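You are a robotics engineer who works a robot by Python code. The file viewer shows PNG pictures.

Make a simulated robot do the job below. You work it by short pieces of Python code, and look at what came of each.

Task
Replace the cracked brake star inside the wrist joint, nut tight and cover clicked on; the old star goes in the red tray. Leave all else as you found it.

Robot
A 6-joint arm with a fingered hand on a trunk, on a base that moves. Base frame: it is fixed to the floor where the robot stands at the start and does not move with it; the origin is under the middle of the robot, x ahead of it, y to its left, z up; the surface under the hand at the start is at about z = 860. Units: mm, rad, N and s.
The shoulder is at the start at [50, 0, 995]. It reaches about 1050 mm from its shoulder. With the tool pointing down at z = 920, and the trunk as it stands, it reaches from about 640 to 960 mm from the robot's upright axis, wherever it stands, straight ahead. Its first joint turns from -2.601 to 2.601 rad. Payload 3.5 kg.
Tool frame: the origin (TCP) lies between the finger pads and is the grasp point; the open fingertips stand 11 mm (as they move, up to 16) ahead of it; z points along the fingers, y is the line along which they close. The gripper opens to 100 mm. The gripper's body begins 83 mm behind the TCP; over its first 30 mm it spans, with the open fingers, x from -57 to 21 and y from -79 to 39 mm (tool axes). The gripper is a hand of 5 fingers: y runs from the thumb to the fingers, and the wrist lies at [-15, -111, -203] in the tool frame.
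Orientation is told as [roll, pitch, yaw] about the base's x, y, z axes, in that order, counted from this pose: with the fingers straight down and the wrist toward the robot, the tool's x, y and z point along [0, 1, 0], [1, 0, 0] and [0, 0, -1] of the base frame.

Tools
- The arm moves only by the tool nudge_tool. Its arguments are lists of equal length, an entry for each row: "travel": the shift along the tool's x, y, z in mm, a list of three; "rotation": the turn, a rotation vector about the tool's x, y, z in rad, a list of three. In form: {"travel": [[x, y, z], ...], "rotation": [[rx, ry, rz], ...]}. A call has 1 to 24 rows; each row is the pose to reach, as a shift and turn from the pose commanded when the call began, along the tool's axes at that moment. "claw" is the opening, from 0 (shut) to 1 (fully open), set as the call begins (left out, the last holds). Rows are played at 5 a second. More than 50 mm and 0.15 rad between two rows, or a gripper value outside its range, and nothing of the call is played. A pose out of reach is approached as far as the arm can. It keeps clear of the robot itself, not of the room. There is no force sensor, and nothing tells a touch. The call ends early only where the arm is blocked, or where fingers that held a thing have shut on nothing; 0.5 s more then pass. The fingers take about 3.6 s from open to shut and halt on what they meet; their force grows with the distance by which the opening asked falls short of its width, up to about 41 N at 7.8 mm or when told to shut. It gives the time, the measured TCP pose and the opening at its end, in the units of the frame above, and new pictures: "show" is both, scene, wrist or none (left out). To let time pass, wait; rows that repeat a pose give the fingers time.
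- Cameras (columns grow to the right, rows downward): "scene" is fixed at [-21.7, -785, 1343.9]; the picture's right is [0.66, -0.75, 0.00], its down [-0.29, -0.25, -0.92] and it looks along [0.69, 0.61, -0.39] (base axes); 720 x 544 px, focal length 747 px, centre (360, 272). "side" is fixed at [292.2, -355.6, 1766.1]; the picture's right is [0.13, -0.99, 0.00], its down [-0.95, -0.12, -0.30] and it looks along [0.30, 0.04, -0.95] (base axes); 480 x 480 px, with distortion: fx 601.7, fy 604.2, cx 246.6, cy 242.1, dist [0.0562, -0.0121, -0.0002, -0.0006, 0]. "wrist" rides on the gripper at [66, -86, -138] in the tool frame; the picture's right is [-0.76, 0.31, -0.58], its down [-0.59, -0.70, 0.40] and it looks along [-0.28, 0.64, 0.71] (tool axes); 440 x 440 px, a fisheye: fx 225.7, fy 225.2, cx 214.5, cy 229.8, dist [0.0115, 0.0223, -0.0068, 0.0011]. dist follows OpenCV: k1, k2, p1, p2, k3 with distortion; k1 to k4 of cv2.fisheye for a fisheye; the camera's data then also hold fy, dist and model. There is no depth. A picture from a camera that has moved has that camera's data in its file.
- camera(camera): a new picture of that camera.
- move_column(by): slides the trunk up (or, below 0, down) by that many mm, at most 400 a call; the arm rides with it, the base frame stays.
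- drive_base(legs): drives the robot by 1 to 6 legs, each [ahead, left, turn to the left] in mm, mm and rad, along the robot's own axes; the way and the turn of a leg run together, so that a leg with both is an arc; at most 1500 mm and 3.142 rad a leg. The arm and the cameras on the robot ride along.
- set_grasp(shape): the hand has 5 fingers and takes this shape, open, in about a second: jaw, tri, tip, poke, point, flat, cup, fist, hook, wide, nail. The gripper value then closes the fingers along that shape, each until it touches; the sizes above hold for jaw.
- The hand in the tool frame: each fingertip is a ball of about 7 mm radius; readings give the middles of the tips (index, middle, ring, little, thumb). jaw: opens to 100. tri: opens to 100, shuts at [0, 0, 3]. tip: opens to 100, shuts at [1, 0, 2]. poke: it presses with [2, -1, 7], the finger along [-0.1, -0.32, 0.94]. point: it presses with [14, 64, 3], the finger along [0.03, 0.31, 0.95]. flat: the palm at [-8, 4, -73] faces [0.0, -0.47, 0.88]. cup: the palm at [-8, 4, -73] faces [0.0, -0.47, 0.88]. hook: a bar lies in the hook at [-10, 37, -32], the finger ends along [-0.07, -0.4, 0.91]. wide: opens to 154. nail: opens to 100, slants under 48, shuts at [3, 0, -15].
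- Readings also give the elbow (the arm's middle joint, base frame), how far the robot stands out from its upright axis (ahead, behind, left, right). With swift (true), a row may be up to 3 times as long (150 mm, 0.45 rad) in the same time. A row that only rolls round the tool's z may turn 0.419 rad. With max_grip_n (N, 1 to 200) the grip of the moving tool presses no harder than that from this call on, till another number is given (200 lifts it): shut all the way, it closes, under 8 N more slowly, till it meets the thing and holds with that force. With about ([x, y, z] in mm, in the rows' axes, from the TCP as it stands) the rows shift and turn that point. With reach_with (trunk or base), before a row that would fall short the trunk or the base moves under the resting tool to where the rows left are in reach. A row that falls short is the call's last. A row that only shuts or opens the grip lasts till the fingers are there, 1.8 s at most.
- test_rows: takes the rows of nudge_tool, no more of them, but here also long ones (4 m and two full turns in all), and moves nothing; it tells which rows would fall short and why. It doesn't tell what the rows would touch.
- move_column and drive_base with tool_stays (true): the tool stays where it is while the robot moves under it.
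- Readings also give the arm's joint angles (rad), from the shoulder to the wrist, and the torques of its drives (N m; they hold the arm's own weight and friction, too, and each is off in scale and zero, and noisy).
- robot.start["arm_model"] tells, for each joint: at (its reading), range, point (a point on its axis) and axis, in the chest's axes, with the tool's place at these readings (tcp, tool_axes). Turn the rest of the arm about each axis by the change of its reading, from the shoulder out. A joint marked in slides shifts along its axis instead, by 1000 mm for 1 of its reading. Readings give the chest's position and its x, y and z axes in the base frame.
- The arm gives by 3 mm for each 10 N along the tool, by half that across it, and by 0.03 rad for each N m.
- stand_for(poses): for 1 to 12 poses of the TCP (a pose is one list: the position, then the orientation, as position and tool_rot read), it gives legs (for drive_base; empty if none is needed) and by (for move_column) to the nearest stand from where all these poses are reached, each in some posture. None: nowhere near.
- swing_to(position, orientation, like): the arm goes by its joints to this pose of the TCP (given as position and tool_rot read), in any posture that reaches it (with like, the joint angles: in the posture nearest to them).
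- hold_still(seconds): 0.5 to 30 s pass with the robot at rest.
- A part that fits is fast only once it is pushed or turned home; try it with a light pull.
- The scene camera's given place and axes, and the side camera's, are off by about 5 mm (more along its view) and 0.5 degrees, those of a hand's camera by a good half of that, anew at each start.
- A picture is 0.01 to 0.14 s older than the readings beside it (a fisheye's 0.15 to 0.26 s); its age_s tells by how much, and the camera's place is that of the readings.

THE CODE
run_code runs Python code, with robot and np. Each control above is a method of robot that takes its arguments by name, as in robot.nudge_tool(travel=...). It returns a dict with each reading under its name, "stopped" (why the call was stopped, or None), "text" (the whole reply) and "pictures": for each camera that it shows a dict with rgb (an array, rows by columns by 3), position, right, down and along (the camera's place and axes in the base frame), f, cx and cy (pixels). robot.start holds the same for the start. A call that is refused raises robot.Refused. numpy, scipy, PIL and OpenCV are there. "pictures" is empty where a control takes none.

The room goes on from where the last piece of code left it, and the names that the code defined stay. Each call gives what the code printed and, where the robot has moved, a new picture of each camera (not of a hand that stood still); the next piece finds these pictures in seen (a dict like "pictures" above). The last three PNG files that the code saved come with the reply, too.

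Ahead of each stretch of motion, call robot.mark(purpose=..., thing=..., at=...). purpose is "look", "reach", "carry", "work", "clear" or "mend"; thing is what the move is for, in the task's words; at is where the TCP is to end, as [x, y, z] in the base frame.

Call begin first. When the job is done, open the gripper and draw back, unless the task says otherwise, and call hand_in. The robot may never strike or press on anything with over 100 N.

Request:
begin()

```text
The code runs in /workdir/runs/start0.
time: 0.0
position: [706.3, -227.8, 1130.8]
tool_rot: [0.001, -0.001, 0.0]
grip_width: 99.9
shape: jaw
fingertips: [[5.6, 55.2, 0.1], [-11.0, 58.0, 5.0], [-27.9, 56.5, 0.3], [-43.6, 53.5, -20.9], [-0.3, -58.2, 3.3]]
joint angles: [0.419, 2.084, 0.0, 0.206, 0.248, -1.484, -0.363]
joint torques: [-2.61, 17.5, -0.49, 13.87, 0.53, 0.81, 0.01]
elbow: [518.8, -205.6, 1283.2]
trunk travel left (down, up): [-490.0, 220.0]
robot x, y, heading: [-0.3, -1.2, -0.002]
stands out: [777.0, 310.0, 310.0, 310.0]
chest position: [0.4, 0.6, 994.5]
chest axes: [[1.0, 0.0, 0.0006], [0.0, 1.0, -0.0001], [-0.0006, 0.0001, 1.0]]
at 0 s; pictures: scene, wrist, side
```

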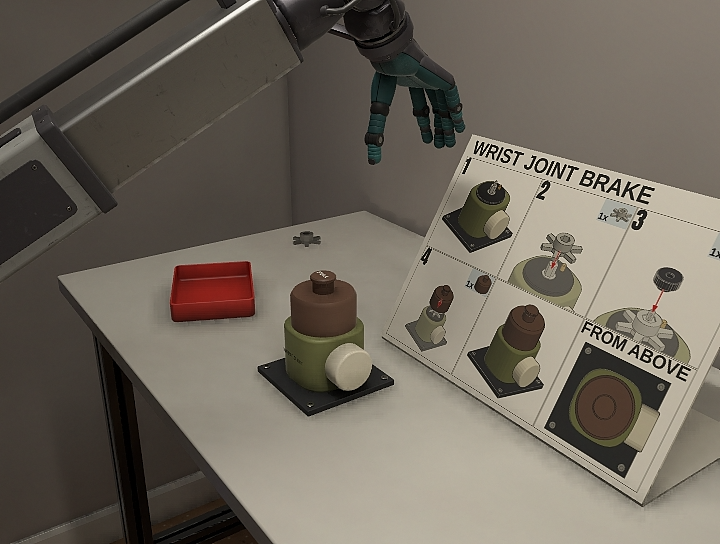

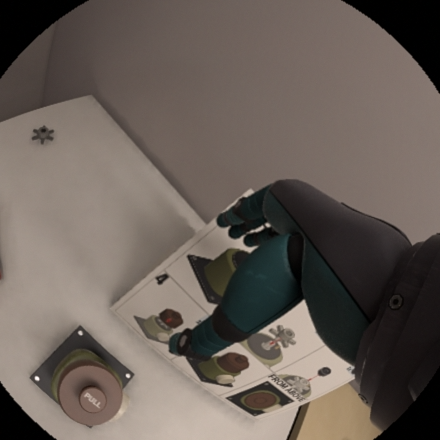

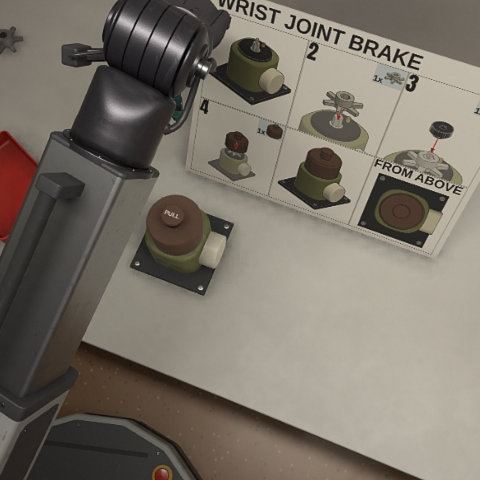

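```python
import numpy as np, cv2
from PIL import Image
print(robot.start.keys())
for k,v in robot.start.items():
    if k not in('pictures',): print(k, v)
P=robot.start['pictures']
for k,v in P.items():
    print(k,{a:b for a,b in v.items() if a!='rgb'})
def crop(pic,x0,y0,x1,y1,s,name):
    a=pic['rgb'] if isinstance(pic,dict) else pic
    im=Image.fromarray(np.asarray(a).astype(np.uint8)).crop((x0,y0,x1,y1)).resize((int((x1-x0)*s),int((y1-y0)*s)),Image.BICUBIC)
    im.save(name)
crop(P['scene'],380,120,720,510,3,'a.png')
crop(P['side'],180,0,480,270,4,'b.png')
crop(P['scene'],160,210,420,430,4,'c.png')
```

```text
dict_keys(['stopped', 'text', 'time', 'position', 'tool_rot', 'grip_width', 'shape', 'fingertips', 'joint angles', 'joint torques', 'elbow', 'trunk travel left (down, up)', 'robot x, y, heading', 'stands out', 'chest position', 'chest axes', 'pictures', 'arm_model'])
stopped None
text time: 0.0
position: [706.3, -227.8, 1130.8]
tool_rot: [0.001, -0.001, 0.0]
grip_width: 99.9
shape: jaw
fingertips: [[5.6, 55.2, 0.1], [-11.0, 58.0, 5.0], [-27.9, 56.5, 0.3], [-43.6, 53.5, -20.9], [-0.3, -58.2, 3.3]]
joint angles: [0.419, 2.084, 0.0, 0.206, 0.248, -1.484, -0.363]
joint torques: [-2.61, 17.5, -0.49, 13.87, 0.53, 0.81, 0.01]
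elbow: [518.8, -205.6, 1283.2]
trunk travel left (down, up): [-490.0, 220.0]
robot x, y, heading: [-0.3, -1.2, -0.002]
stands out: [777.0, 310.0, 310.0, 310.0]
chest position: [0.4, 0.6, 994.5]
chest axes: [[1.0, 0.0, 0.0006], [0.0, 1.0, -0.0001], [-0.0006, 0.0001, 1.0]]
time 0.0
position [706.3, -227.8, 1130.8]
tool_rot [0.001, -0.001, 0.0]
grip_width 99.9
shape jaw
fingertips [[5.6, 55.2, 0.1], [-11.0, 58.0, 5.0], [-27.9, 56.5, 0.3], [-43.6, 53.5, -20.9], [-0.3, -58.2, 3.3]]
joint angles [0.419, 2.084, 0.0, 0.206, 0.248, -1.484, -0.363]
joint torques [-2.61, 17.5, -0.49, 13.87, 0.53, 0.81, 0.01]
elbow [518.8, -205.6, 1283.2]
trunk travel left (down, up) [-490.0, 220.0]
robot x, y, heading [-0.3, -1.2, -0.002]
stands out [777.0, 310.0, 310.0, 310.0]
chest position [0.4, 0.6, 994.5]
chest axes [[1.0, 0.0, 0.0006], [0.0, 1.0, -0.0001], [-0.0006, 0.0001, 1.0]]
arm_model {'at': [0.41818, 2.08462, 0.0, 0.20577, 0.24766, -1.4844, -0.36285], 'range': [[-2.56563, 2.56563], [0.66323, 2.40855], [0.0, 0.0], [0.0, 0.33161], [-2.86234, 2.86234], [-2.00713, 2.00713], [-3.00197, 3.00197]], 'point': [[50.5, -0.1, -129.7], [50.6, -0.1, 0.3], [337.2, -127.4, 177.0], [517.0, -207.3, 287.9], [517.0, -207.3, 287.9], [596.6, -242.7, 337.0], [635.7, -242.7, 285.1]], 'axis': [[-0.0006, 0.0001, -1.0], [-0.4061, -0.9138, 0.0001], [0.0, 0.0, 0.0], [0.7961, -0.3537, 0.491], [0.7961, -0.3537, 0.491], [-0.2837, -0.9349, -0.2134], [0.6012, -0.0001, -0.7991]], 'slides': [False, False, False, True, False, False, False], 'tcp': [707.7, -227.7, 134.0], 'tool_axes': [[0.0001, 1.0, 0.0], [1.0, -0.0001, -0.0007], [-0.0007, 0.0, -1.0]]}
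scene {'position': array([ -21.7, -785. , 1343.9]), 'right': array([ 0.6602, -0.7511,  0.    ]), 'down': array([-0.2899, -0.2548, -0.9225]), 'along': array([ 0.6929,  0.609 , -0.386 ]), 'f': 747.3, 'cx': 360.0, 'cy': 272.0, 'age_s': 0.016}
wrist {'position': array([ 618.8, -161.7, 1268.3]), 'right': array([ 0.3062, -0.756 ,  0.5786]), 'down': array([-0.7022, -0.5897, -0.399 ]), 'along': array([ 0.6428, -0.2841, -0.7114]), 'f': 225.7, 'cx': 214.5, 'cy': 229.8, 'fy': 225.2, 'dist': array([ 0.0115,  0.0223, -0.0068,  0.0011]), 'model': 'fisheye', 'age_s': 0.216}
side {'position': array([ 292.2, -355.6, 1766.1]), 'right': array([ 0.1259, -0.992 ,  0.    ]), 'down': array([-0.9461, -0.12  , -0.3008]), 'along': array([ 0.2984,  0.0379, -0.9537]), 'f': 601.7, 'cx': 246.6, 'cy': 242.1, 'fy': 604.2, 'dist': array([ 0.0562, -0.0121, -0.0002, -0.0006,  0.    ]), 'model': 'radial', 'age_s': 0.042}
at 0 s; pictures: a.png, b.png, c.png
```

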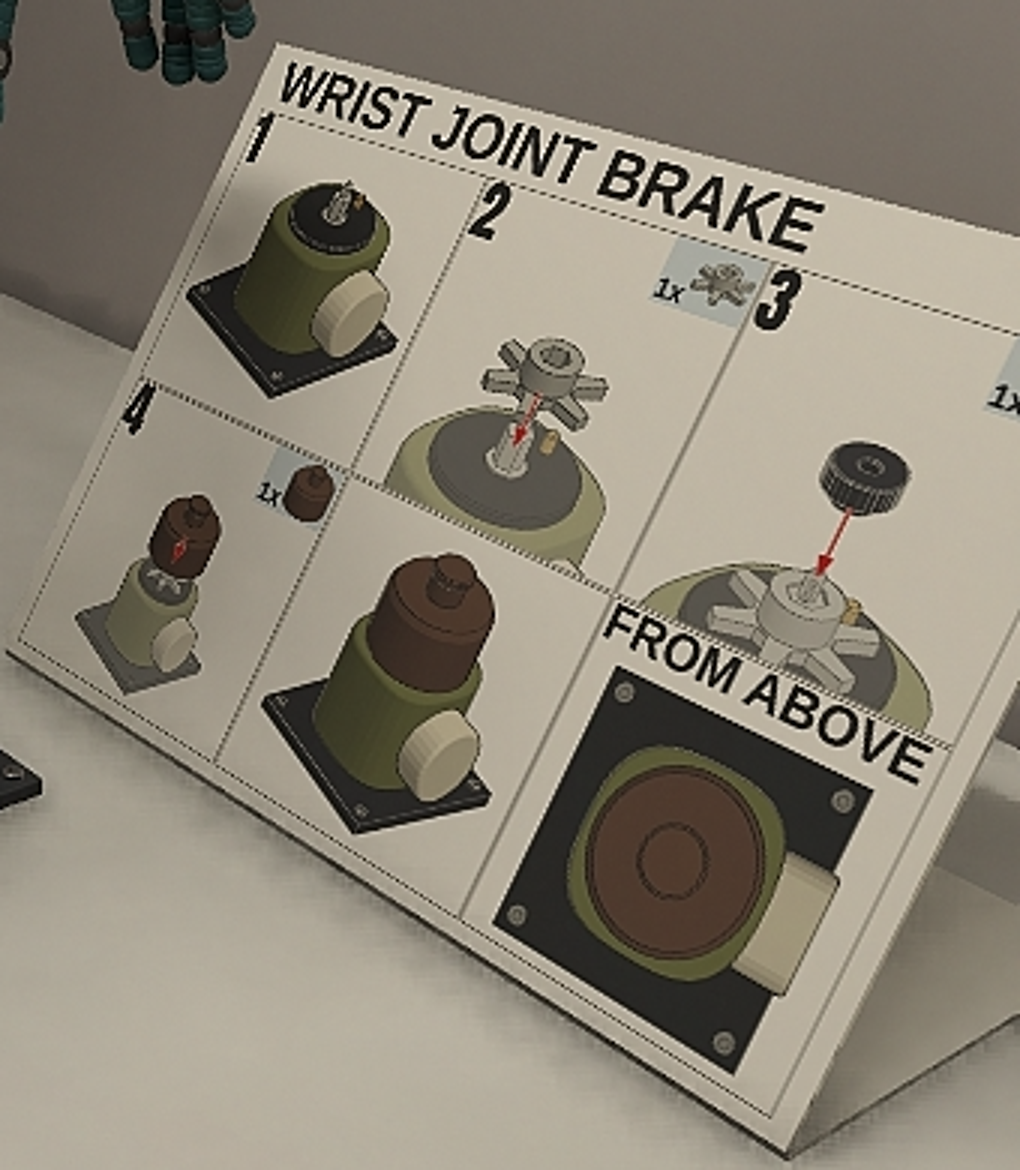

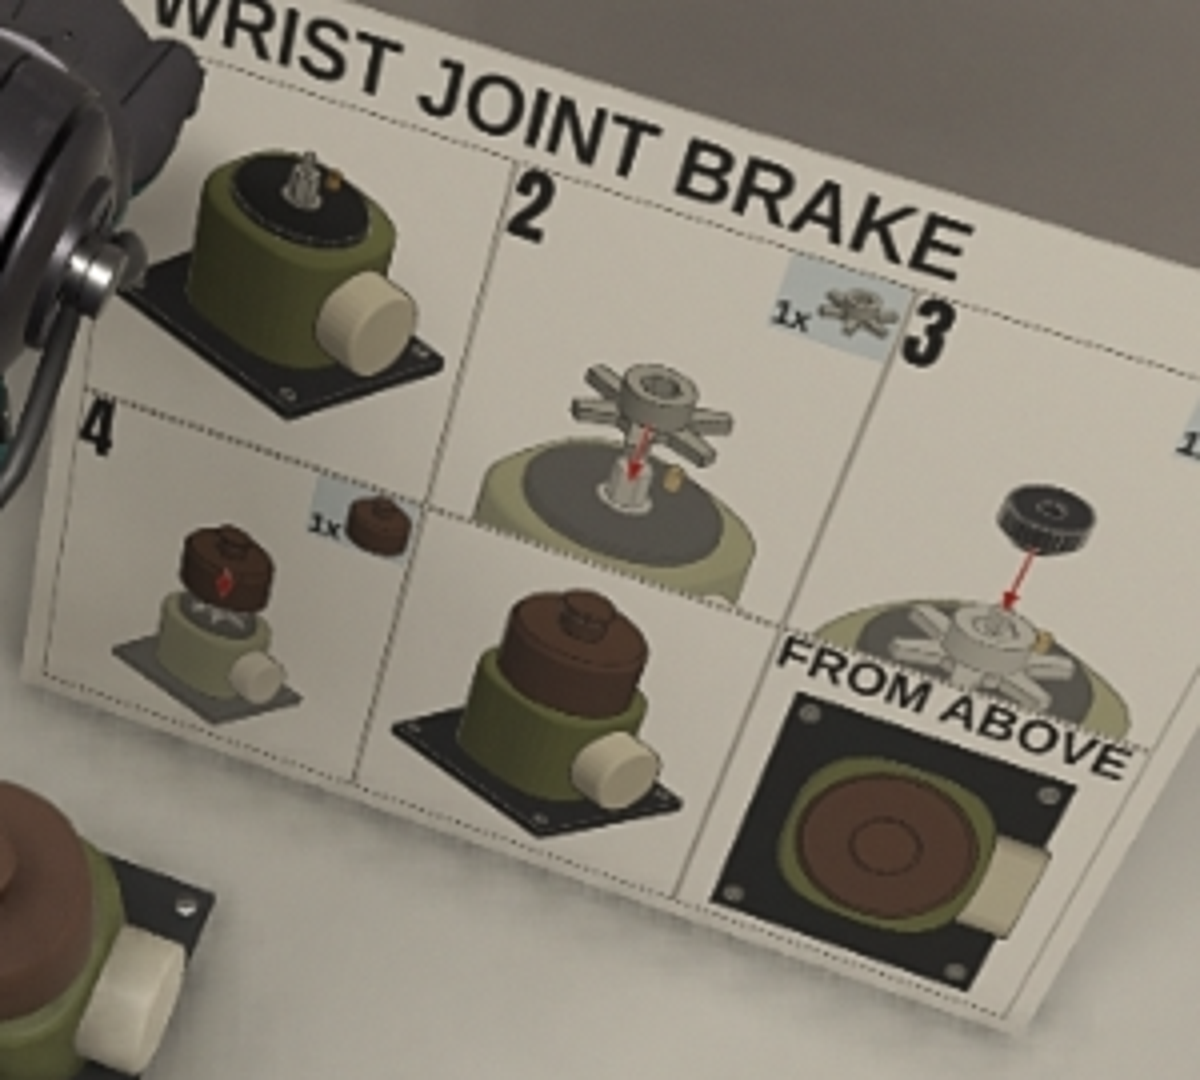

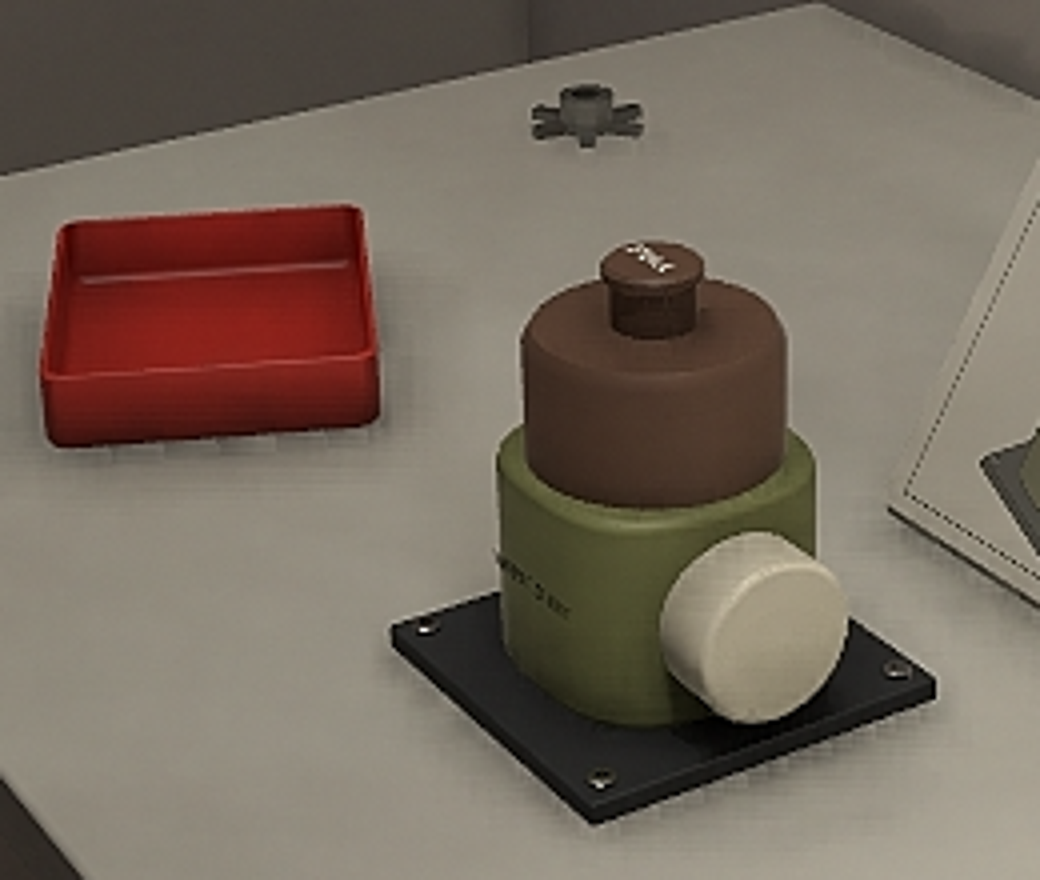

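```python
from scipy.spatial.transform import Rotation as Rot
from scipy.optimize import least_squares
def Kof(p): return np.array([[p['f'],0,p['cx']],[0,p.get('fy',p['f']),p['cy']],[0,0,1.]])
def Rof(p):
    M=np.array([p['right'],p['down'],p['along']],float)
    u,s,vt=np.linalg.svd(M); return u@vt
def ray(p,u,v):
    K=Kof(p); m=p.get('model')
    pt=np.array([[[u,v]]],float)
    if m=='fisheye':
        x=(u-K[0,2])/K[0,0]; y=(v-K[1,2])/K[1,1]; td=np.hypot(x,y); k=p['dist']; t=td
        for i in range(30): t=td/(1+k[0]*t**2+k[1]*t**4+k[2]*t**6+k[3]*t**8)
        d=np.array([x/td*np.sin(t),y/td*np.sin(t),np.cos(t)])
    elif m=='radial':
        n=cv2.undistortPoints(pt,K,np.array(p['dist']))[0,0]; d=np.array([n[0],n[1],1])
    else: d=np.array([(u-K[0,2])/K[0,0],(v-K[1,2])/K[1,1],1])
    d=Rof(p).T@d
    return np.array(p['position'],float),d/np.linalg.norm(d)
def proj(p,X):
    X=np.atleast_2d(np.array(X,float)); c=(X-p['position'])@Rof(p).T; K=Kof(p); m=p.get('model')
    if m=='fisheye':
        r=np.hypot(c[:,0],c[:,1]); t=np.arctan2(r,c[:,2]); k=p['dist']
        td=t*(1+k[0]*t**2+k[1]*t**4+k[2]*t**6+k[3]*t**8); x=c[:,0]/r*td; y=c[:,1]/r*td
    else:
        x=c[:,0]/c[:,2]; y=c[:,1]/c[:,2]
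        if m=='radial':
            k1,k2,p1,p2,k3=p['dist']; r2=x*x+y*y; g=1+k1*r2+k2*r2**2+k3*r2**3
            x,y=x*g+2*p1*x*y+p2*(r2+2*x*x), y*g+p1*(r2+2*y*y)+2*p2*x*y
    return np.stack([K[0,0]*x+K[0,2],K[1,1]*y+K[1,2]],1)
def onz(p,u,v,z):
    o,d=ray(p,u,v); return o+d*(z-o[2])/d[2]
def tri(obs):
    A=np.zeros((3,3)); b=np.zeros(3); L=[]
    for p,u,v in obs:
        o,d=ray(p,u,v); M=np.eye(3)-np.outer(d,d); A+=M; b+=M@o; L.append((o,M))
    X=np.linalg.solve(A,b)
    return X,[round(float(np.linalg.norm(M@(X-o))),1) for o,M in L]
from PIL import ImageDraw
def zoom(pic,x0,y0,x1,y1,s,name,pts=None,gain=1.0,gamma=1.0,grid=10,lines=None):
    a=np.asarray(pic['rgb'] if isinstance(pic,dict) else pic).astype(float)
    a=np.clip((a/255)**gamma*gain*255,0,255).astype(np.uint8)
    im=Image.fromarray(a).crop((x0,y0,x1,y1)).resize((int((x1-x0)*s),int((y1-y0)*s)),Image.BICUBIC)
    d=ImageDraw.Draw(im)
    f=lambda u,v:((u-x0+0.5)*s,(v-y0+0.5)*s)
    if grid:
        for u in range((x0//grid+1)*grid,x1,grid):
            d.line([f(u,y0-0.5),f(u,y0-0.5+8/s)],fill=(255,255,0)); d.text((f(u,y0)[0]+2,8),str(u),fill=(255,255,0))
        for v in range((y0//grid+1)*grid,y1,grid):
            d.line([f(x0-0.5,v),f(x0-0.5+8/s,v)],fill=(255,255,0)); d.text((10,f(x0,v)[1]-5),str(v),fill=(255,255,0))
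    if pts is not None:
        for u,v in pts:
            x,y=f(u,v); d.ellipse([x-1.5,y-1.5,x+1.5,y+1.5],fill=(0,255,255))
    if lines is not None:
        for L in lines: d.line([f(u,v) for u,v in L],fill=(0,255,0),width=1)
    if name: im.save(name)
    return im
zoom(P['wrist'],20,310,150,440,8,'a.png')
zoom(P['side'],120,180,250,310,8,'b.png')
zoom(P['wrist'],20,115,70,160,18,'c.png')
```

```text
at 0 s; pictures: a.png, b.png, c.png
```

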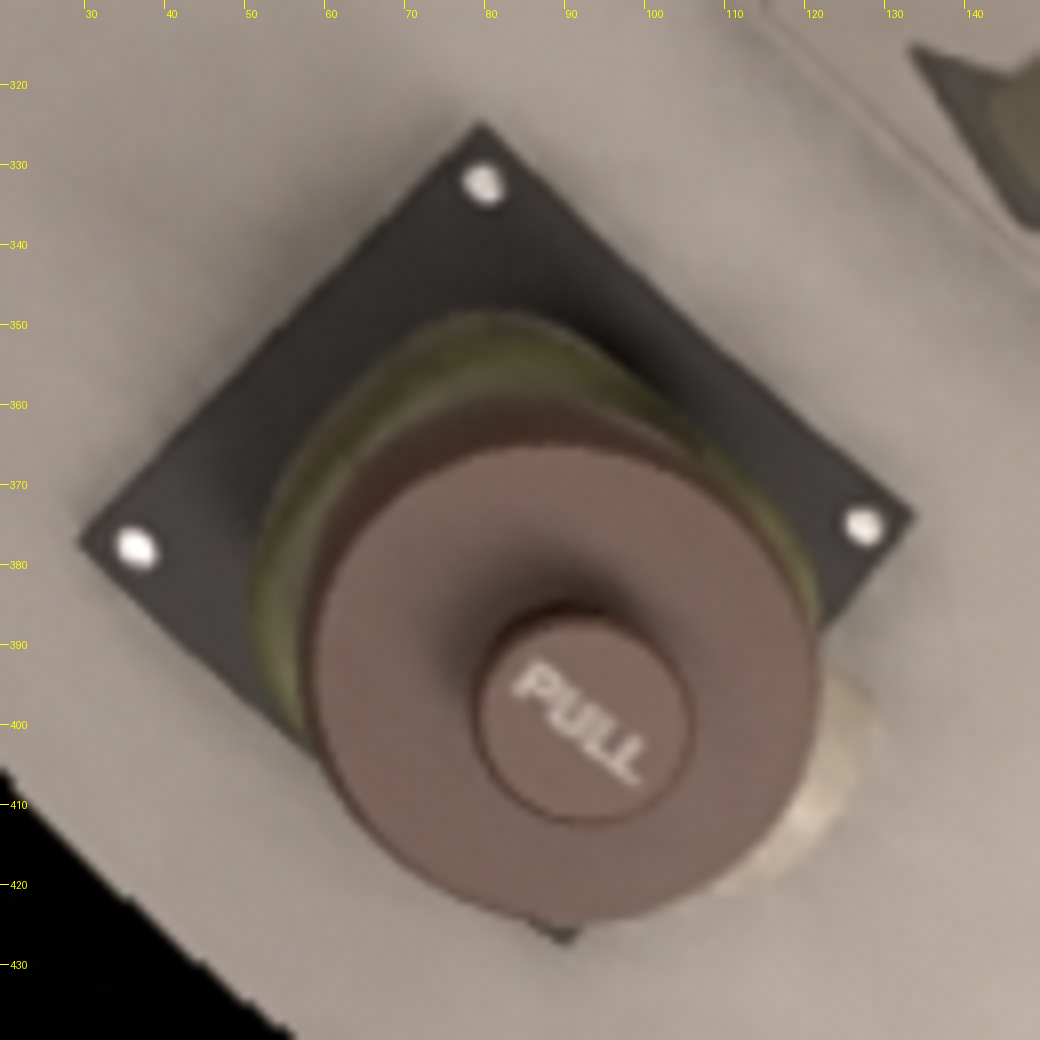

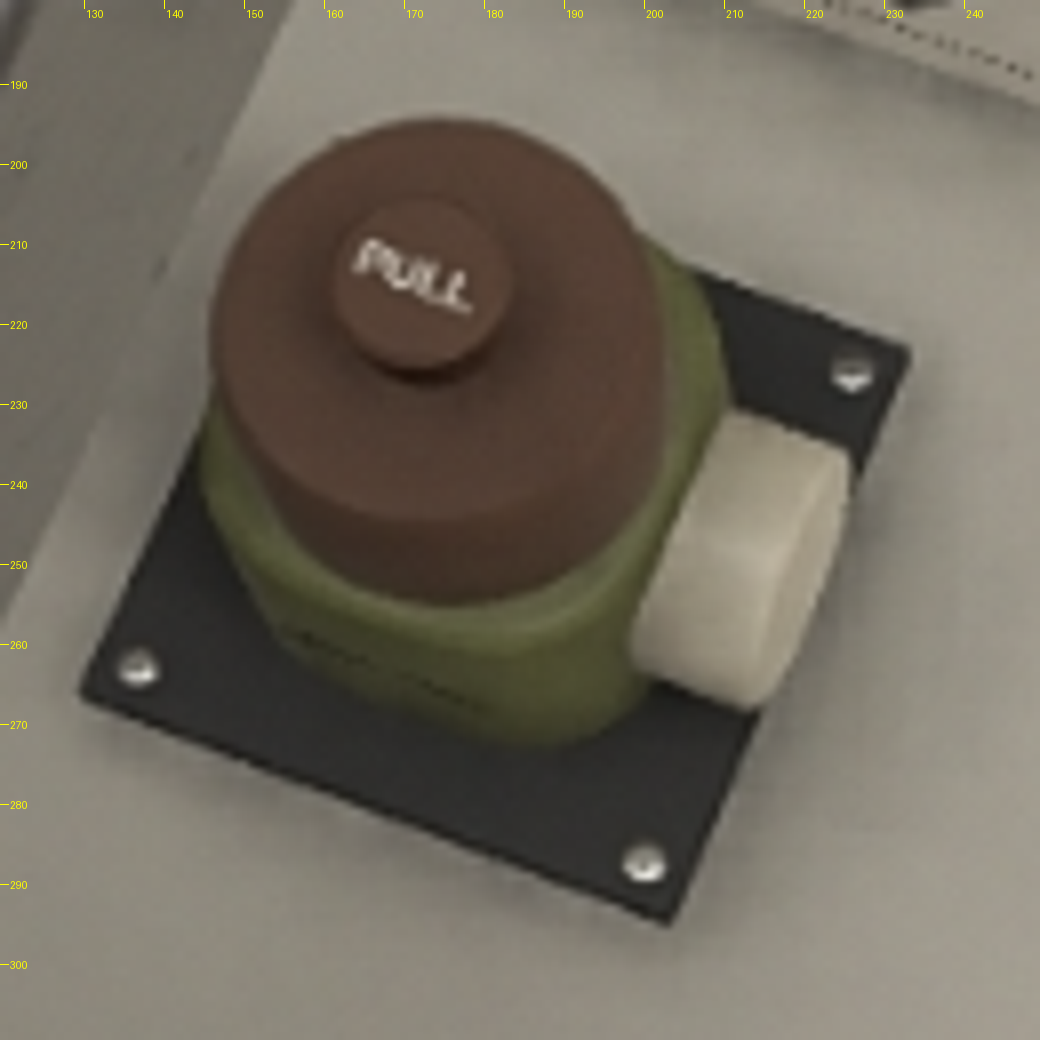

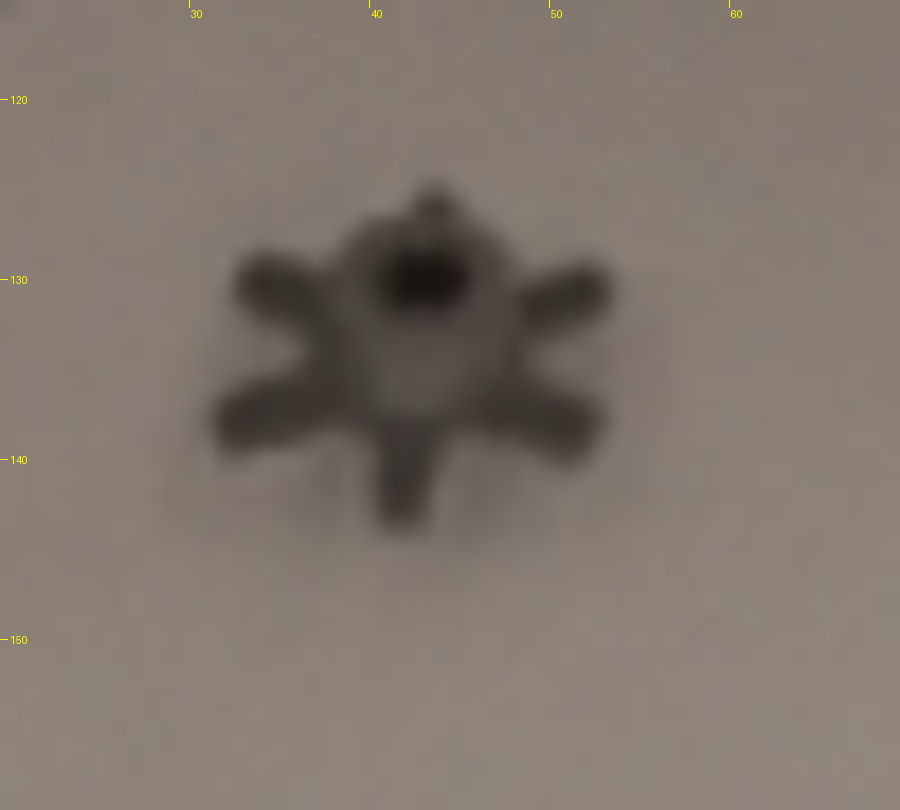

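```python
zoom(P['scene'],250,260,400,420,7,'a.png')
zoom(P['scene'],285,220,335,255,18,'b.png')
zoom(P['side'],0,15,50,65,18,'c.png')
S,W,D=P['scene'],P['wrist'],P['side']
def sc(x,y): return (160+x/4-0.5,210+y/4-0.5)
print('screwA',tri([(S,*sc(428,626)),(D,136.8,262.8),(W,36.6,378)]))
print('screwB',tri([(S,*sc(601,777)),(D,200,287.2)]))
print('screwC',tri([(S,*sc(897,669)),(D,226,226),(W,127.4,375.1)]))
print('knob',tri([(S,*sc(652,263)),(D,172.3,214.8),(W,92.5,399.3)]))
print('star',tri([(S,*sc(586,91)),(W,43,130)]))
```

```text
screwA (array([ 521.24550664, -154.09464567,  868.20823595]), [3.3, 3.0, 3.8])
screwB (array([ 491.05401841, -258.49598474,  873.57532968]), [0.7, 0.7])
screwC (array([ 598.20314973, -282.21576528,  868.99888437]), [2.8, 3.6, 3.7])
knob (array([ 560.40734813, -218.50205303,  998.56648456]), [3.4, 2.8, 3.8])
star (array([889.9601058 , 143.96569993, 879.99013333]), [3.6, 3.6])
at 0 s; pictures: a.png, b.png, c.png
```

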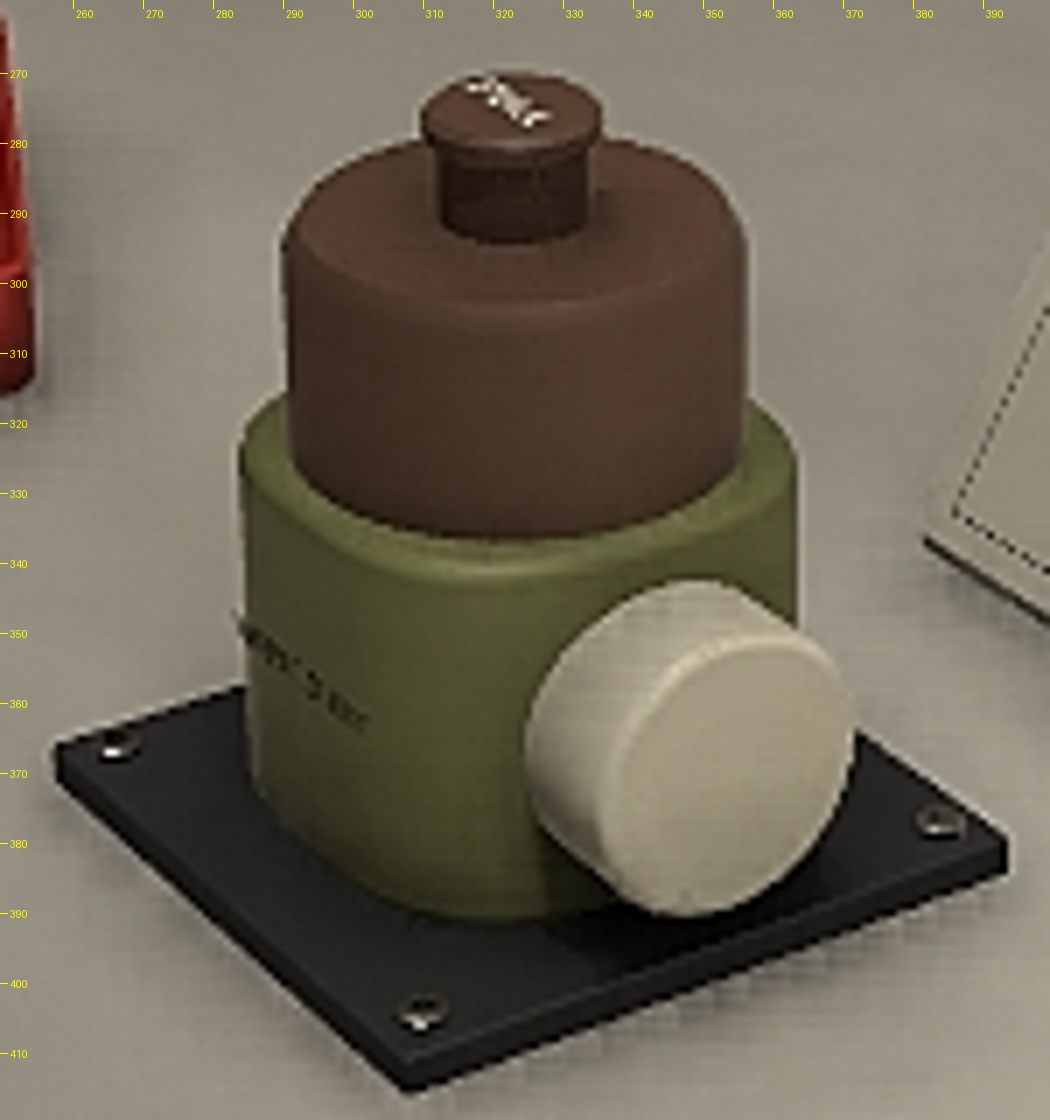

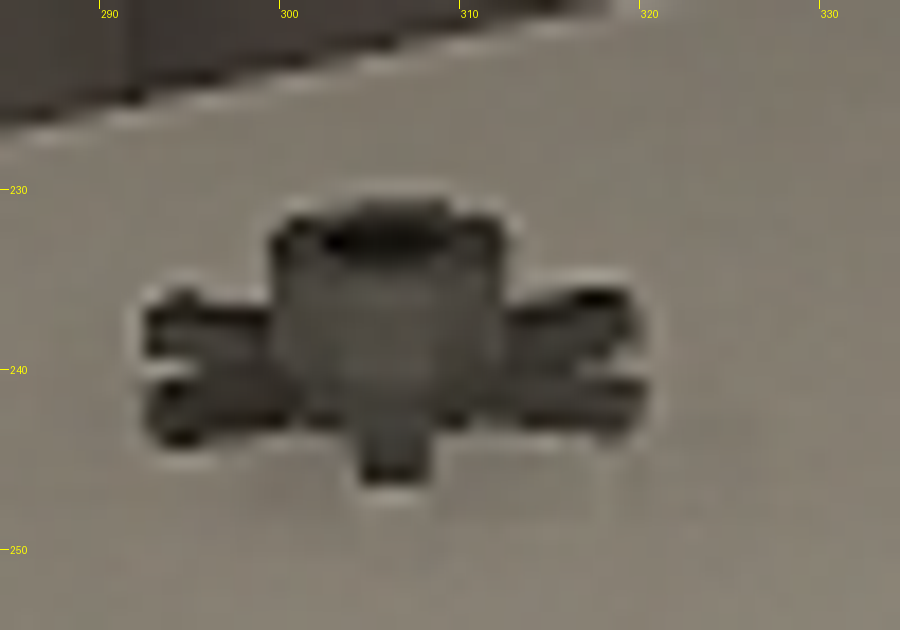

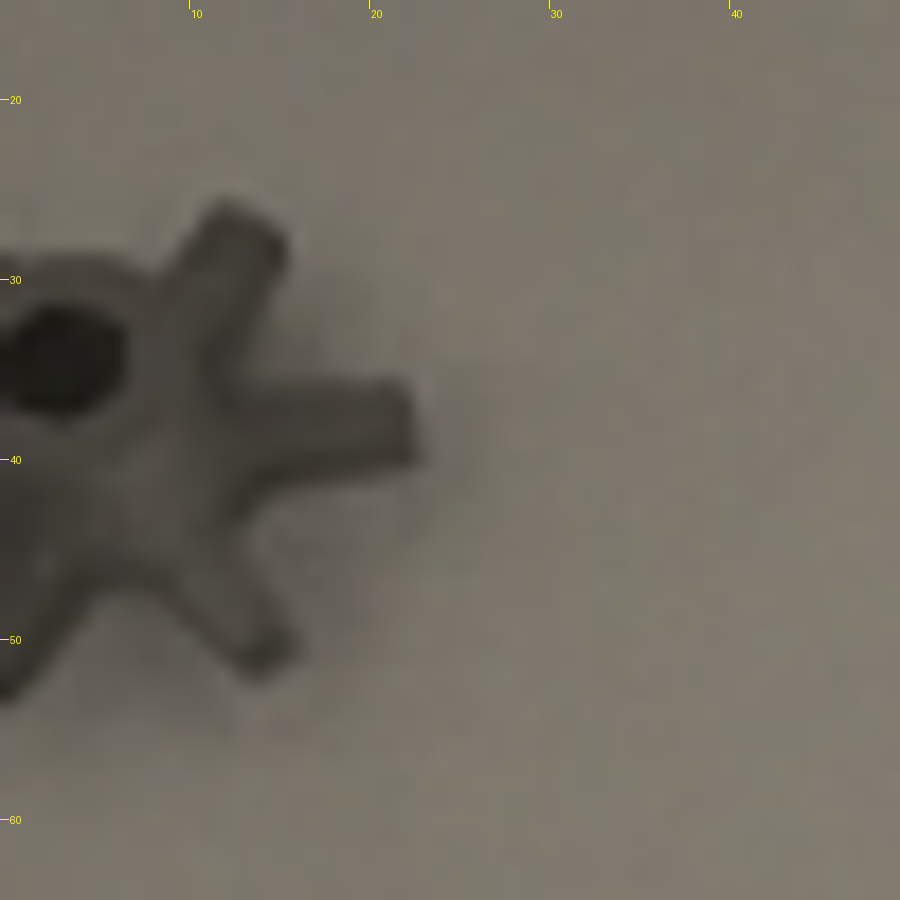

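```python
AM=robot.start['arm_model']
R0=np.array([[0,1,0],[1,0,0],[0,0,-1.]]).T
def Rtool(rpy): return Rot.from_euler('xyz',rpy).as_matrix()@R0
def fk(q,chest):
    p=np.array(AM['tcp'],float); R=np.array(AM['tool_axes'],float).T
    for i in range(6,-1,-1):
        ax=np.array(AM['axis'][i],float)
        if np.linalg.norm(ax)<0.5: continue
        ax/=np.linalg.norm(ax); d=q[i]-AM['at'][i]; c=np.array(AM['point'][i],float)
        if AM['slides'][i]: p=p+ax*d*1000
        else:
            M=Rot.from_rotvec(ax*d).as_matrix(); p=c+M@(p-c); R=M@R
    return p+np.array(chest),R
idx=[0,1,3,4,5,6]
def ik(pos,rpy,chest,q0=None):
    q0=np.array(AM['at'] if q0 is None else q0,float); Rt=Rtool(rpy)
    def f(x):
        q=q0.copy(); q[idx]=x; p,R=fk(q,chest)
        return np.r_[(p-pos)/300,Rot.from_matrix(R@Rt.T).as_rotvec()]
    r=least_squares(f,q0[idx]); q=q0.copy(); q[idx]=r.x
    ok=all(AM['range'][i][0]<=q[i]<=AM['range'][i][1] for i in idx) and r.cost<1e-8
    return q,ok
np.set_printoptions(precision=3,suppress=True,linewidth=160)
for ch in ([0,0,995],[0,0,920],[-50,0,995],[-60,0,1100]):
    print('chest',ch)
    for sgn in (1,-1):
        q=None
        for y in np.arange(0,2.3,0.3):
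            yaw=-0.4+sgn*y
            q,ok=ik(np.array([560,-218,955]),[0,0,yaw],ch,q); print('  ',round(yaw,2),ok,q)
    print(' star',ik(np.array([890,144,875]),[0,0,0.1],ch))
print(robot.stand_for(poses=[[560,-218,950,0,0,-0.4],[560,-218,960,0,0,0.8],[560,-218,960,0,0,-1.5],[890,144,872,0,0,0.1]]))
for n,(u,v) in dict(t1=(175,265),t2=(250,261),t3=(254,298),t4=(171,304)).items(): print(n,onz(S,u,v,888))
for n,(u,v) in dict(c1=(58,276),c2=(364,211),e=(272,543),b1=(382,337),b2=(643,505)).items(): print(n,onz(S,u,v,860))
print('boardtop',tri([(S,472,134),(W,250,189)]))
```

```text
chest [0, 0, 995]
   -0.4 False [ 0.439  1.923  0.    -0.008  0.025 -1.277 -0.038]
   -0.1 True [ 0.509  1.915  0.     0.003  0.25  -1.317 -0.397]
   0.2 True [ 0.563  1.9    0.     0.024  0.435 -1.416 -0.724]
   0.5 True [ 0.596  1.882  0.     0.052  0.565 -1.553 -1.01 ]
   0.8 True [ 0.608  1.864  0.     0.083  0.643 -1.709 -1.266]
   1.1 True [ 0.601  1.848  0.     0.115  0.674 -1.869 -1.503]
   1.4 False [ 0.579  1.835  0.     0.145  0.662 -2.025 -1.738]
   1.7 False [ 0.545  1.824  0.     0.17   0.606 -2.169 -1.984]
   -0.4 False [ 0.439  1.923  0.    -0.008  0.025 -1.277 -0.038]
   -0.7 False [ 0.364  1.923  0.    -0.008 -0.207 -1.31   0.327]
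   -1.0 True [ 0.295  1.914  0.     0.004 -0.407 -1.407  0.668]
   -1.3 True [ 0.242  1.899  0.     0.026 -0.552 -1.548  0.971]
   -1.6 True [ 0.21   1.881  0.     0.054 -0.641 -1.711  1.241]
   -1.9 True [ 0.2    1.863  0.     0.086 -0.677 -1.879  1.492]
   -2.2 False [ 0.209  1.847  0.     0.118 -0.664 -2.042  1.74 ]
   -2.5 False [ 0.232  1.834  0.     0.147 -0.602 -2.19   2.   ]
 star (array([-0.16 ,  1.683,  0.   ,  0.264, -0.042, -1.038,  0.07 ]), np.True_)
chest [0, 0, 920]
   -0.4 True [ 0.439  2.064  0.     0.023  0.024 -1.418 -0.035]
   -0.1 True [ 0.509  2.053  0.     0.033  0.244 -1.451 -0.363]
   0.2 True [ 0.563  2.034  0.     0.053  0.43  -1.538 -0.667]
   0.5 True [ 0.596  2.01   0.     0.079  0.568 -1.661 -0.942]
   0.8 True [ 0.608  1.986  0.     0.109  0.657 -1.806 -1.19 ]
   1.1 True [ 0.601  1.965  0.     0.14   0.701 -1.959 -1.424]
   1.4 False [ 0.579  1.947  0.     0.169  0.7   -2.111 -1.657]
   1.7 False [ 0.545  1.932  0.     0.193  0.653 -2.257 -1.905]
   -0.4 True [ 0.439  2.064  0.     0.023  0.024 -1.418 -0.035]
   -0.7 True [ 0.364  2.063  0.     0.023 -0.201 -1.447  0.298]
   -1.0 True [ 0.295  2.052  0.     0.034 -0.401 -1.533  0.613]
   -1.3 True [ 0.242  2.032  0.     0.055 -0.554 -1.661  0.901]
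   -1.6 True [ 0.21   2.008  0.     0.082 -0.656 -1.813  1.163]
   -1.9 True [ 0.2    1.985  0.     0.112 -0.706 -1.973  1.41 ]
   -2.2 False [ 0.209  1.963  0.     0.142 -0.706 -2.132  1.655]
   -2.5 False [ 0.232  1.945  0.     0.171 -0.653 -2.28   1.917]
 star (array([-0.16 ,  1.781,  0.   ,  0.276, -0.04 , -1.136,  0.065]), np.True_)
chest [-50, 0, 995]
   -0.4 True [ 0.396  1.893  0.     0.035 -0.003 -1.246  0.004]
   -0.1 True [ 0.46   1.886  0.     0.045  0.224 -1.279 -0.358]
   0.2 True [ 0.512  1.875  0.     0.065  0.413 -1.373 -0.689]
   0.5 True [ 0.545  1.86   0.     0.092  0.549 -1.508 -0.981]
   0.8 True [ 0.559  1.844  0.     0.123  0.632 -1.664 -1.239]
   1.1 True [ 0.555  1.83   0.     0.156  0.669 -1.827 -1.479]
   1.4 True [ 0.536  1.818  0.     0.186  0.662 -1.986 -1.713]
   1.7 False [ 0.506  1.809  0.     0.212  0.611 -2.135 -1.958]
   -0.4 True [ 0.396  1.893  0.     0.035 -0.003 -1.246  0.004]
   -0.7 True [ 0.327  1.891  0.     0.037 -0.23  -1.286  0.368]
   -1.0 True [ 0.266  1.883  0.     0.05  -0.422 -1.39   0.705]
   -1.3 True [ 0.219  1.87   0.     0.072 -0.56  -1.535  1.004]
   -1.6 True [ 0.192  1.855  0.     0.101 -0.642 -1.701  1.271]
   -1.9 True [ 0.183  1.84   0.     0.133 -0.673 -1.872  1.521]
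   -2.2 False [ 0.192  1.826  0.     0.165 -0.656 -2.035  1.768]
   -2.5 False [ 0.215  1.815  0.     0.194 -0.589 -2.184  2.03 ]
 star (array([-0.15 ,  1.676,  0.   ,  0.313, -0.035, -1.03 ,  0.058]), np.True_)
chest [-60, 0, 1100]
   -0.4 True [ 0.388  1.687  0.     0.021 -0.008 -1.04   0.014]
   -0.1 True [ 0.452  1.684  0.     0.031  0.237 -1.08  -0.398]
   0.2 True [ 0.503  1.68   0.     0.052  0.432 -1.192 -0.763]
   0.5 True [ 0.536  1.675  0.     0.08   0.56  -1.346 -1.071]
   0.8 True [ 0.55   1.669  0.     0.112  0.629 -1.517 -1.336]
   1.1 True [ 0.547  1.664  0.     0.146  0.649 -1.69  -1.575]
   1.4 True [ 0.529  1.659  0.     0.177  0.628 -1.855 -1.808]
   1.7 True [ 0.499  1.656  0.     0.204  0.566 -2.004 -2.048]
   -0.4 True [ 0.388  1.687  0.     0.021 -0.008 -1.04   0.014]
   -0.7 True [ 0.321  1.686  0.     0.023 -0.254 -1.088  0.428]
   -1.0 True [ 0.261  1.683  0.     0.037 -0.448 -1.21   0.798]
   -1.3 True [ 0.215  1.678  0.     0.061 -0.573 -1.375  1.111]
   -1.6 True [ 0.188  1.673  0.     0.091 -0.636 -1.557  1.383]
   -1.9 True [ 0.18   1.667  0.     0.124 -0.648 -1.737  1.632]
   -2.2 True [ 0.189  1.662  0.     0.157 -0.614 -1.905  1.877]
   -2.5 False [ 0.211  1.658  0.     0.187 -0.537 -2.053  2.132]
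 star (array([-0.148,  1.543,  0.   ,  0.319, -0.037, -0.898,  0.062]), np.True_)
{'stopped': None, 'text': 'legs: [[75.0, 225.0, 0.0]]\nby: 200.0', 'legs': [[75.0, 225.0, 0.0]], 'by': 200.0, 'pictures': {}}
t1 [621.274 178.346 888.   ]
t2 [712.811 100.507 888.   ]
t3 [620.767 -14.376 888.   ]
t4 [528.524  59.403 888.   ]
c1 [503.831 342.916 860.   ]
c2 [1099.881  189.71   860.   ]
e [ 320.831 -378.642  860.   ]
b1 [ 691.47  -198.843  860.   ]
b2 [ 590.72  -608.907  860.   ]
boardtop (array([ 830.099, -237.807, 1127.308]), [0.7, 0.7])
at 0 s; pictures: scene, wrist, side
```

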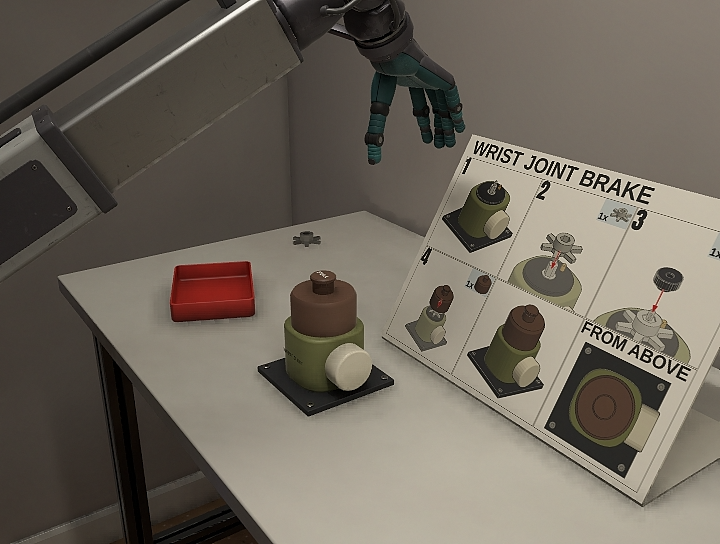

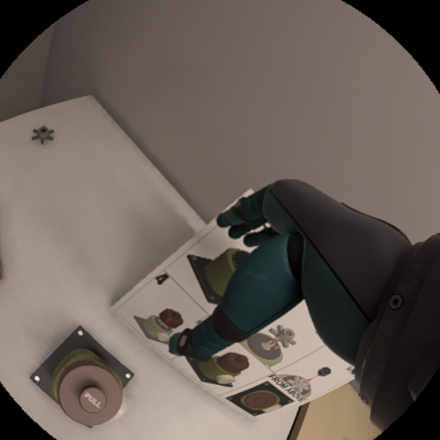

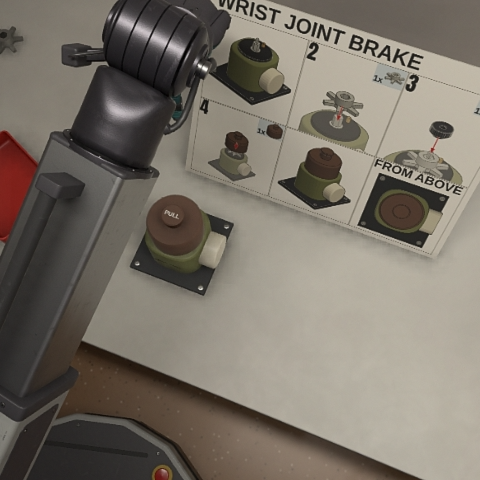

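```python
CMD={'p':np.array([706.6,-227.8,1130.3]),'R':Rtool([0,0,0])}
LOG=[]
def rec(r,tag):
    e=dict(tag=tag,cp=CMD['p'].copy(),cR=CMD['R'].copy(),r=r); LOG.append(e)
    rpy=Rot.from_matrix(CMD['R']@R0.T).as_euler('xyz')
    print(len(LOG)-1,tag,'t',r['time'],'stopped',r['stopped'],'\n  cmd',CMD['p'],rpy,'\n  pos',r['position'],r['tool_rot'],'d',np.array(r['position'])-CMD['p'],'w',r['grip_width'],'\n  tips',r['fingertips'],'\n  q',r['joint angles'],'tq',r['joint torques'],'chest',r['chest position'])
    return r
def rows_of(poses):
    T=[];Q=[]
    for p,R in poses:
        T.append((CMD['R'].T@(np.array(p)-CMD['p'])).tolist()); Q.append(Rot.from_matrix(CMD['R'].T@R).as_rotvec().tolist())
    return T,Q
def asR(o):
    if np.isscalar(o): return Rtool([0,0,o])
    o=np.array(o,float); return o if o.shape==(3,3) else Rtool(o)
from scipy.spatial.transform import Slerp
def path(wps,step=35,astep=0.12,blend=25,ease=True):
    # flowing path through waypoints (pos, orientation), corners rounded
    ps=[CMD['p']]+[np.array(w[0],float) for w in wps]; Rs=[CMD['R']]+[asR(w[1]) for w in wps]
    L=[max(np.linalg.norm(ps[i+1]-ps[i])/step,Rot.from_matrix(Rs[i].T@Rs[i+1]).magnitude()/astep,1e-6) for i in range(len(ps)-1)]
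    s=np.r_[0,np.cumsum(L)]; sl=Slerp(s,Rot.from_matrix(Rs)); ps=np.array(ps)
    def at(t):
        t=np.clip(t,0,s[-1]); return np.array([np.interp(t,s,ps[:,k]) for k in range(3)])
    n=int(np.ceil(s[-1]))
    if ease and s[-1]>2:
        n=int(np.ceil(s[-1]+1.4)); w=np.ones(n); w[0]=0.5; w[-1]=0.35; w[-2]=0.75
    else: w=np.ones(max(n,1))
    ts=np.cumsum(w)/w.sum()*s[-1]; out=[]
    for t in ts:
        b=min(blend/step,t,max(s[-1]-t,0)); p=np.mean([at(t+b*k) for k in np.linspace(-1,1,9)],0)
        out.append((p,sl(min(t,s[-1])).as_matrix()))
    return out
def play(poses,tag='',test=False,**kw):
    T,Q=rows_of(poses)
    if test: return robot.test_rows(travel=T,rotation=Q)['text']
    r=robot.nudge_tool(travel=T,rotation=Q,**kw)
    CMD['p']=np.array(poses[-1][0],float); CMD['R']=poses[-1][1]
    return rec(r,tag)
def here(n=1): return [(CMD['p'].copy(),CMD['R'].copy())]*n
VIEWS={}
def snap(tag,n=4,cams=('wrist','scene','side')):
    # several pictures at rest, averaged against the grain
    out={}
    for c in cams:
        L=[robot.camera(camera=c)['pictures'][c] for i in range(n)]
        p=dict(L[-1]); p['rgb']=np.mean([np.asarray(x['rgb'],float) for x in L],0); out[c]=p
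    out['cp']=CMD['p'].copy(); out['cR']=CMD['R'].copy(); out['r']=LOG[-1]['r'] if LOG else robot.start
    VIEWS[tag]=out; return out
v=snap('start')
print(v['wrist']['position'],v['wrist']['along'])
YC=-0.7
pp=path([([560,-218,1112],YC)])
print(len(pp),play(pp,test=True))
robot.mark(purpose='reach',thing='cover',at=[560,-218,993])
r=robot.set_grasp(shape='tri'); rec(r,'tri')
r=play(pp,'over cover',claw=0.55)
v=snap('over1')
```

```text
[ 618.8 -161.7 1268.3] [ 0.643 -0.284 -0.711]
8 every row is in reach
fingertips at the last pose, as now bent (base frame): [[606.0, -249.0, 1111.0], [597.0, -263.0, 1107.0], [586.0, -276.0, 1111.0], [573.0, -285.0, 1132.0], [516.0, -180.0, 1108.0]]
0 tri t 0.9 stopped None 
  cmd [ 706.6 -227.8 1130.3] [0. 0. 0.] 
  pos [706.2, -227.8, 1130.8] [0.001, -0.001, 0.0] d [-0.4  0.   0.5] w 99.9 
  tips [[8.6, 55.4, -0.1], [-9.4, 56.8, 3.9], [-24.0, -14.8, -34.5], [-34.9, -13.6, -40.7], [-0.3, -58.2, 3.3]] 
  q [0.419, 2.084, 0.0, 0.206, 0.248, -1.484, -0.363] tq [-2.33, 17.8, -0.57, 13.51, 0.5, 0.78, 0.03] chest [0.4, 0.6, 994.5]
1 over cover t 3.6 stopped None 
  cmd [ 560. -218. 1112.] [ 0.   0.  -0.7] 
  pos [560.4, -217.4, 1113.0] [-0.001, 0.0, -0.703] d [0.4 0.6 1. ] w 55.7 
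  tips [[8.5, 34.3, 4.1], [-8.8, 35.6, 4.7], [-24.1, -15.3, -41.1], [-32.7, -16.8, -49.3], [0.5, -34.9, 2.2]] 
  q [0.361, 2.194, 0.0, 0.068, -0.202, -1.576, 0.274] tq [-2.41, 12.68, -0.49, 15.81, -0.02, 0.83, -0.03] chest [0.1, 0.8, 994.5]
at 4 s; pictures: scene, wrist, side
```

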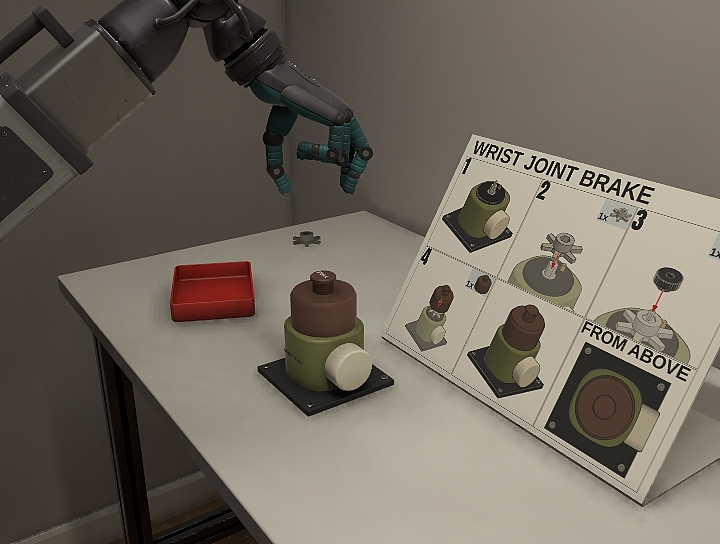

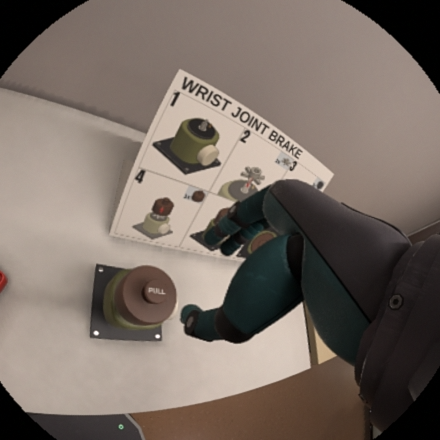

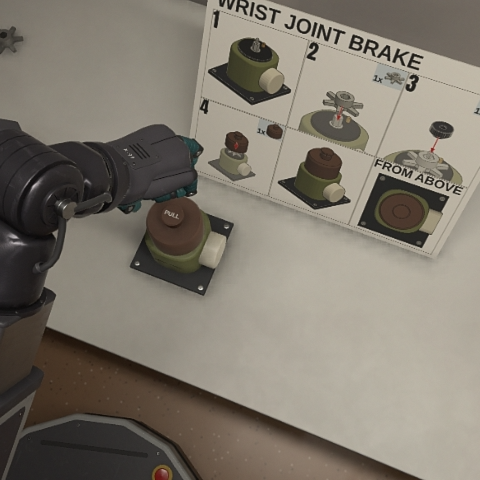

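```python
r=robot.move_column(by=-75); CMD['p']=CMD['p']+[0,0,-75]; rec(r,'column')
v=snap('over2')
zoom(VIEWS['over1']['wrist'],80,250,210,350,8,'a.png')
zoom(VIEWS['over2']['wrist'],80,200,250,360,6,'b.png')
zoom(VIEWS['over2']['scene'],260,190,390,310,8,'c.png')
```

```text
2 column t 5.0 stopped None 
  cmd [ 560. -218. 1037.] [ 0.   0.  -0.7] 
  pos [560.6, -217.1, 1038.4] [-0.001, 0.0, -0.703] d [0.6 0.9 1.4] w 55.7 
  tips [[8.5, 34.3, 4.1], [-8.8, 35.6, 4.7], [-24.1, -15.3, -41.1], [-32.7, -16.8, -49.3], [0.5, -34.9, 2.2]] 
  q [0.361, 2.192, 0.0, 0.068, -0.202, -1.576, 0.274] tq [-2.45, 12.84, -0.88, 16.02, 0.01, 0.88, 0.03] chest [-0.1, 0.6, 921.1]
at 5 s; pictures: scene, wrist, side, a.png, b.png, c.png
```

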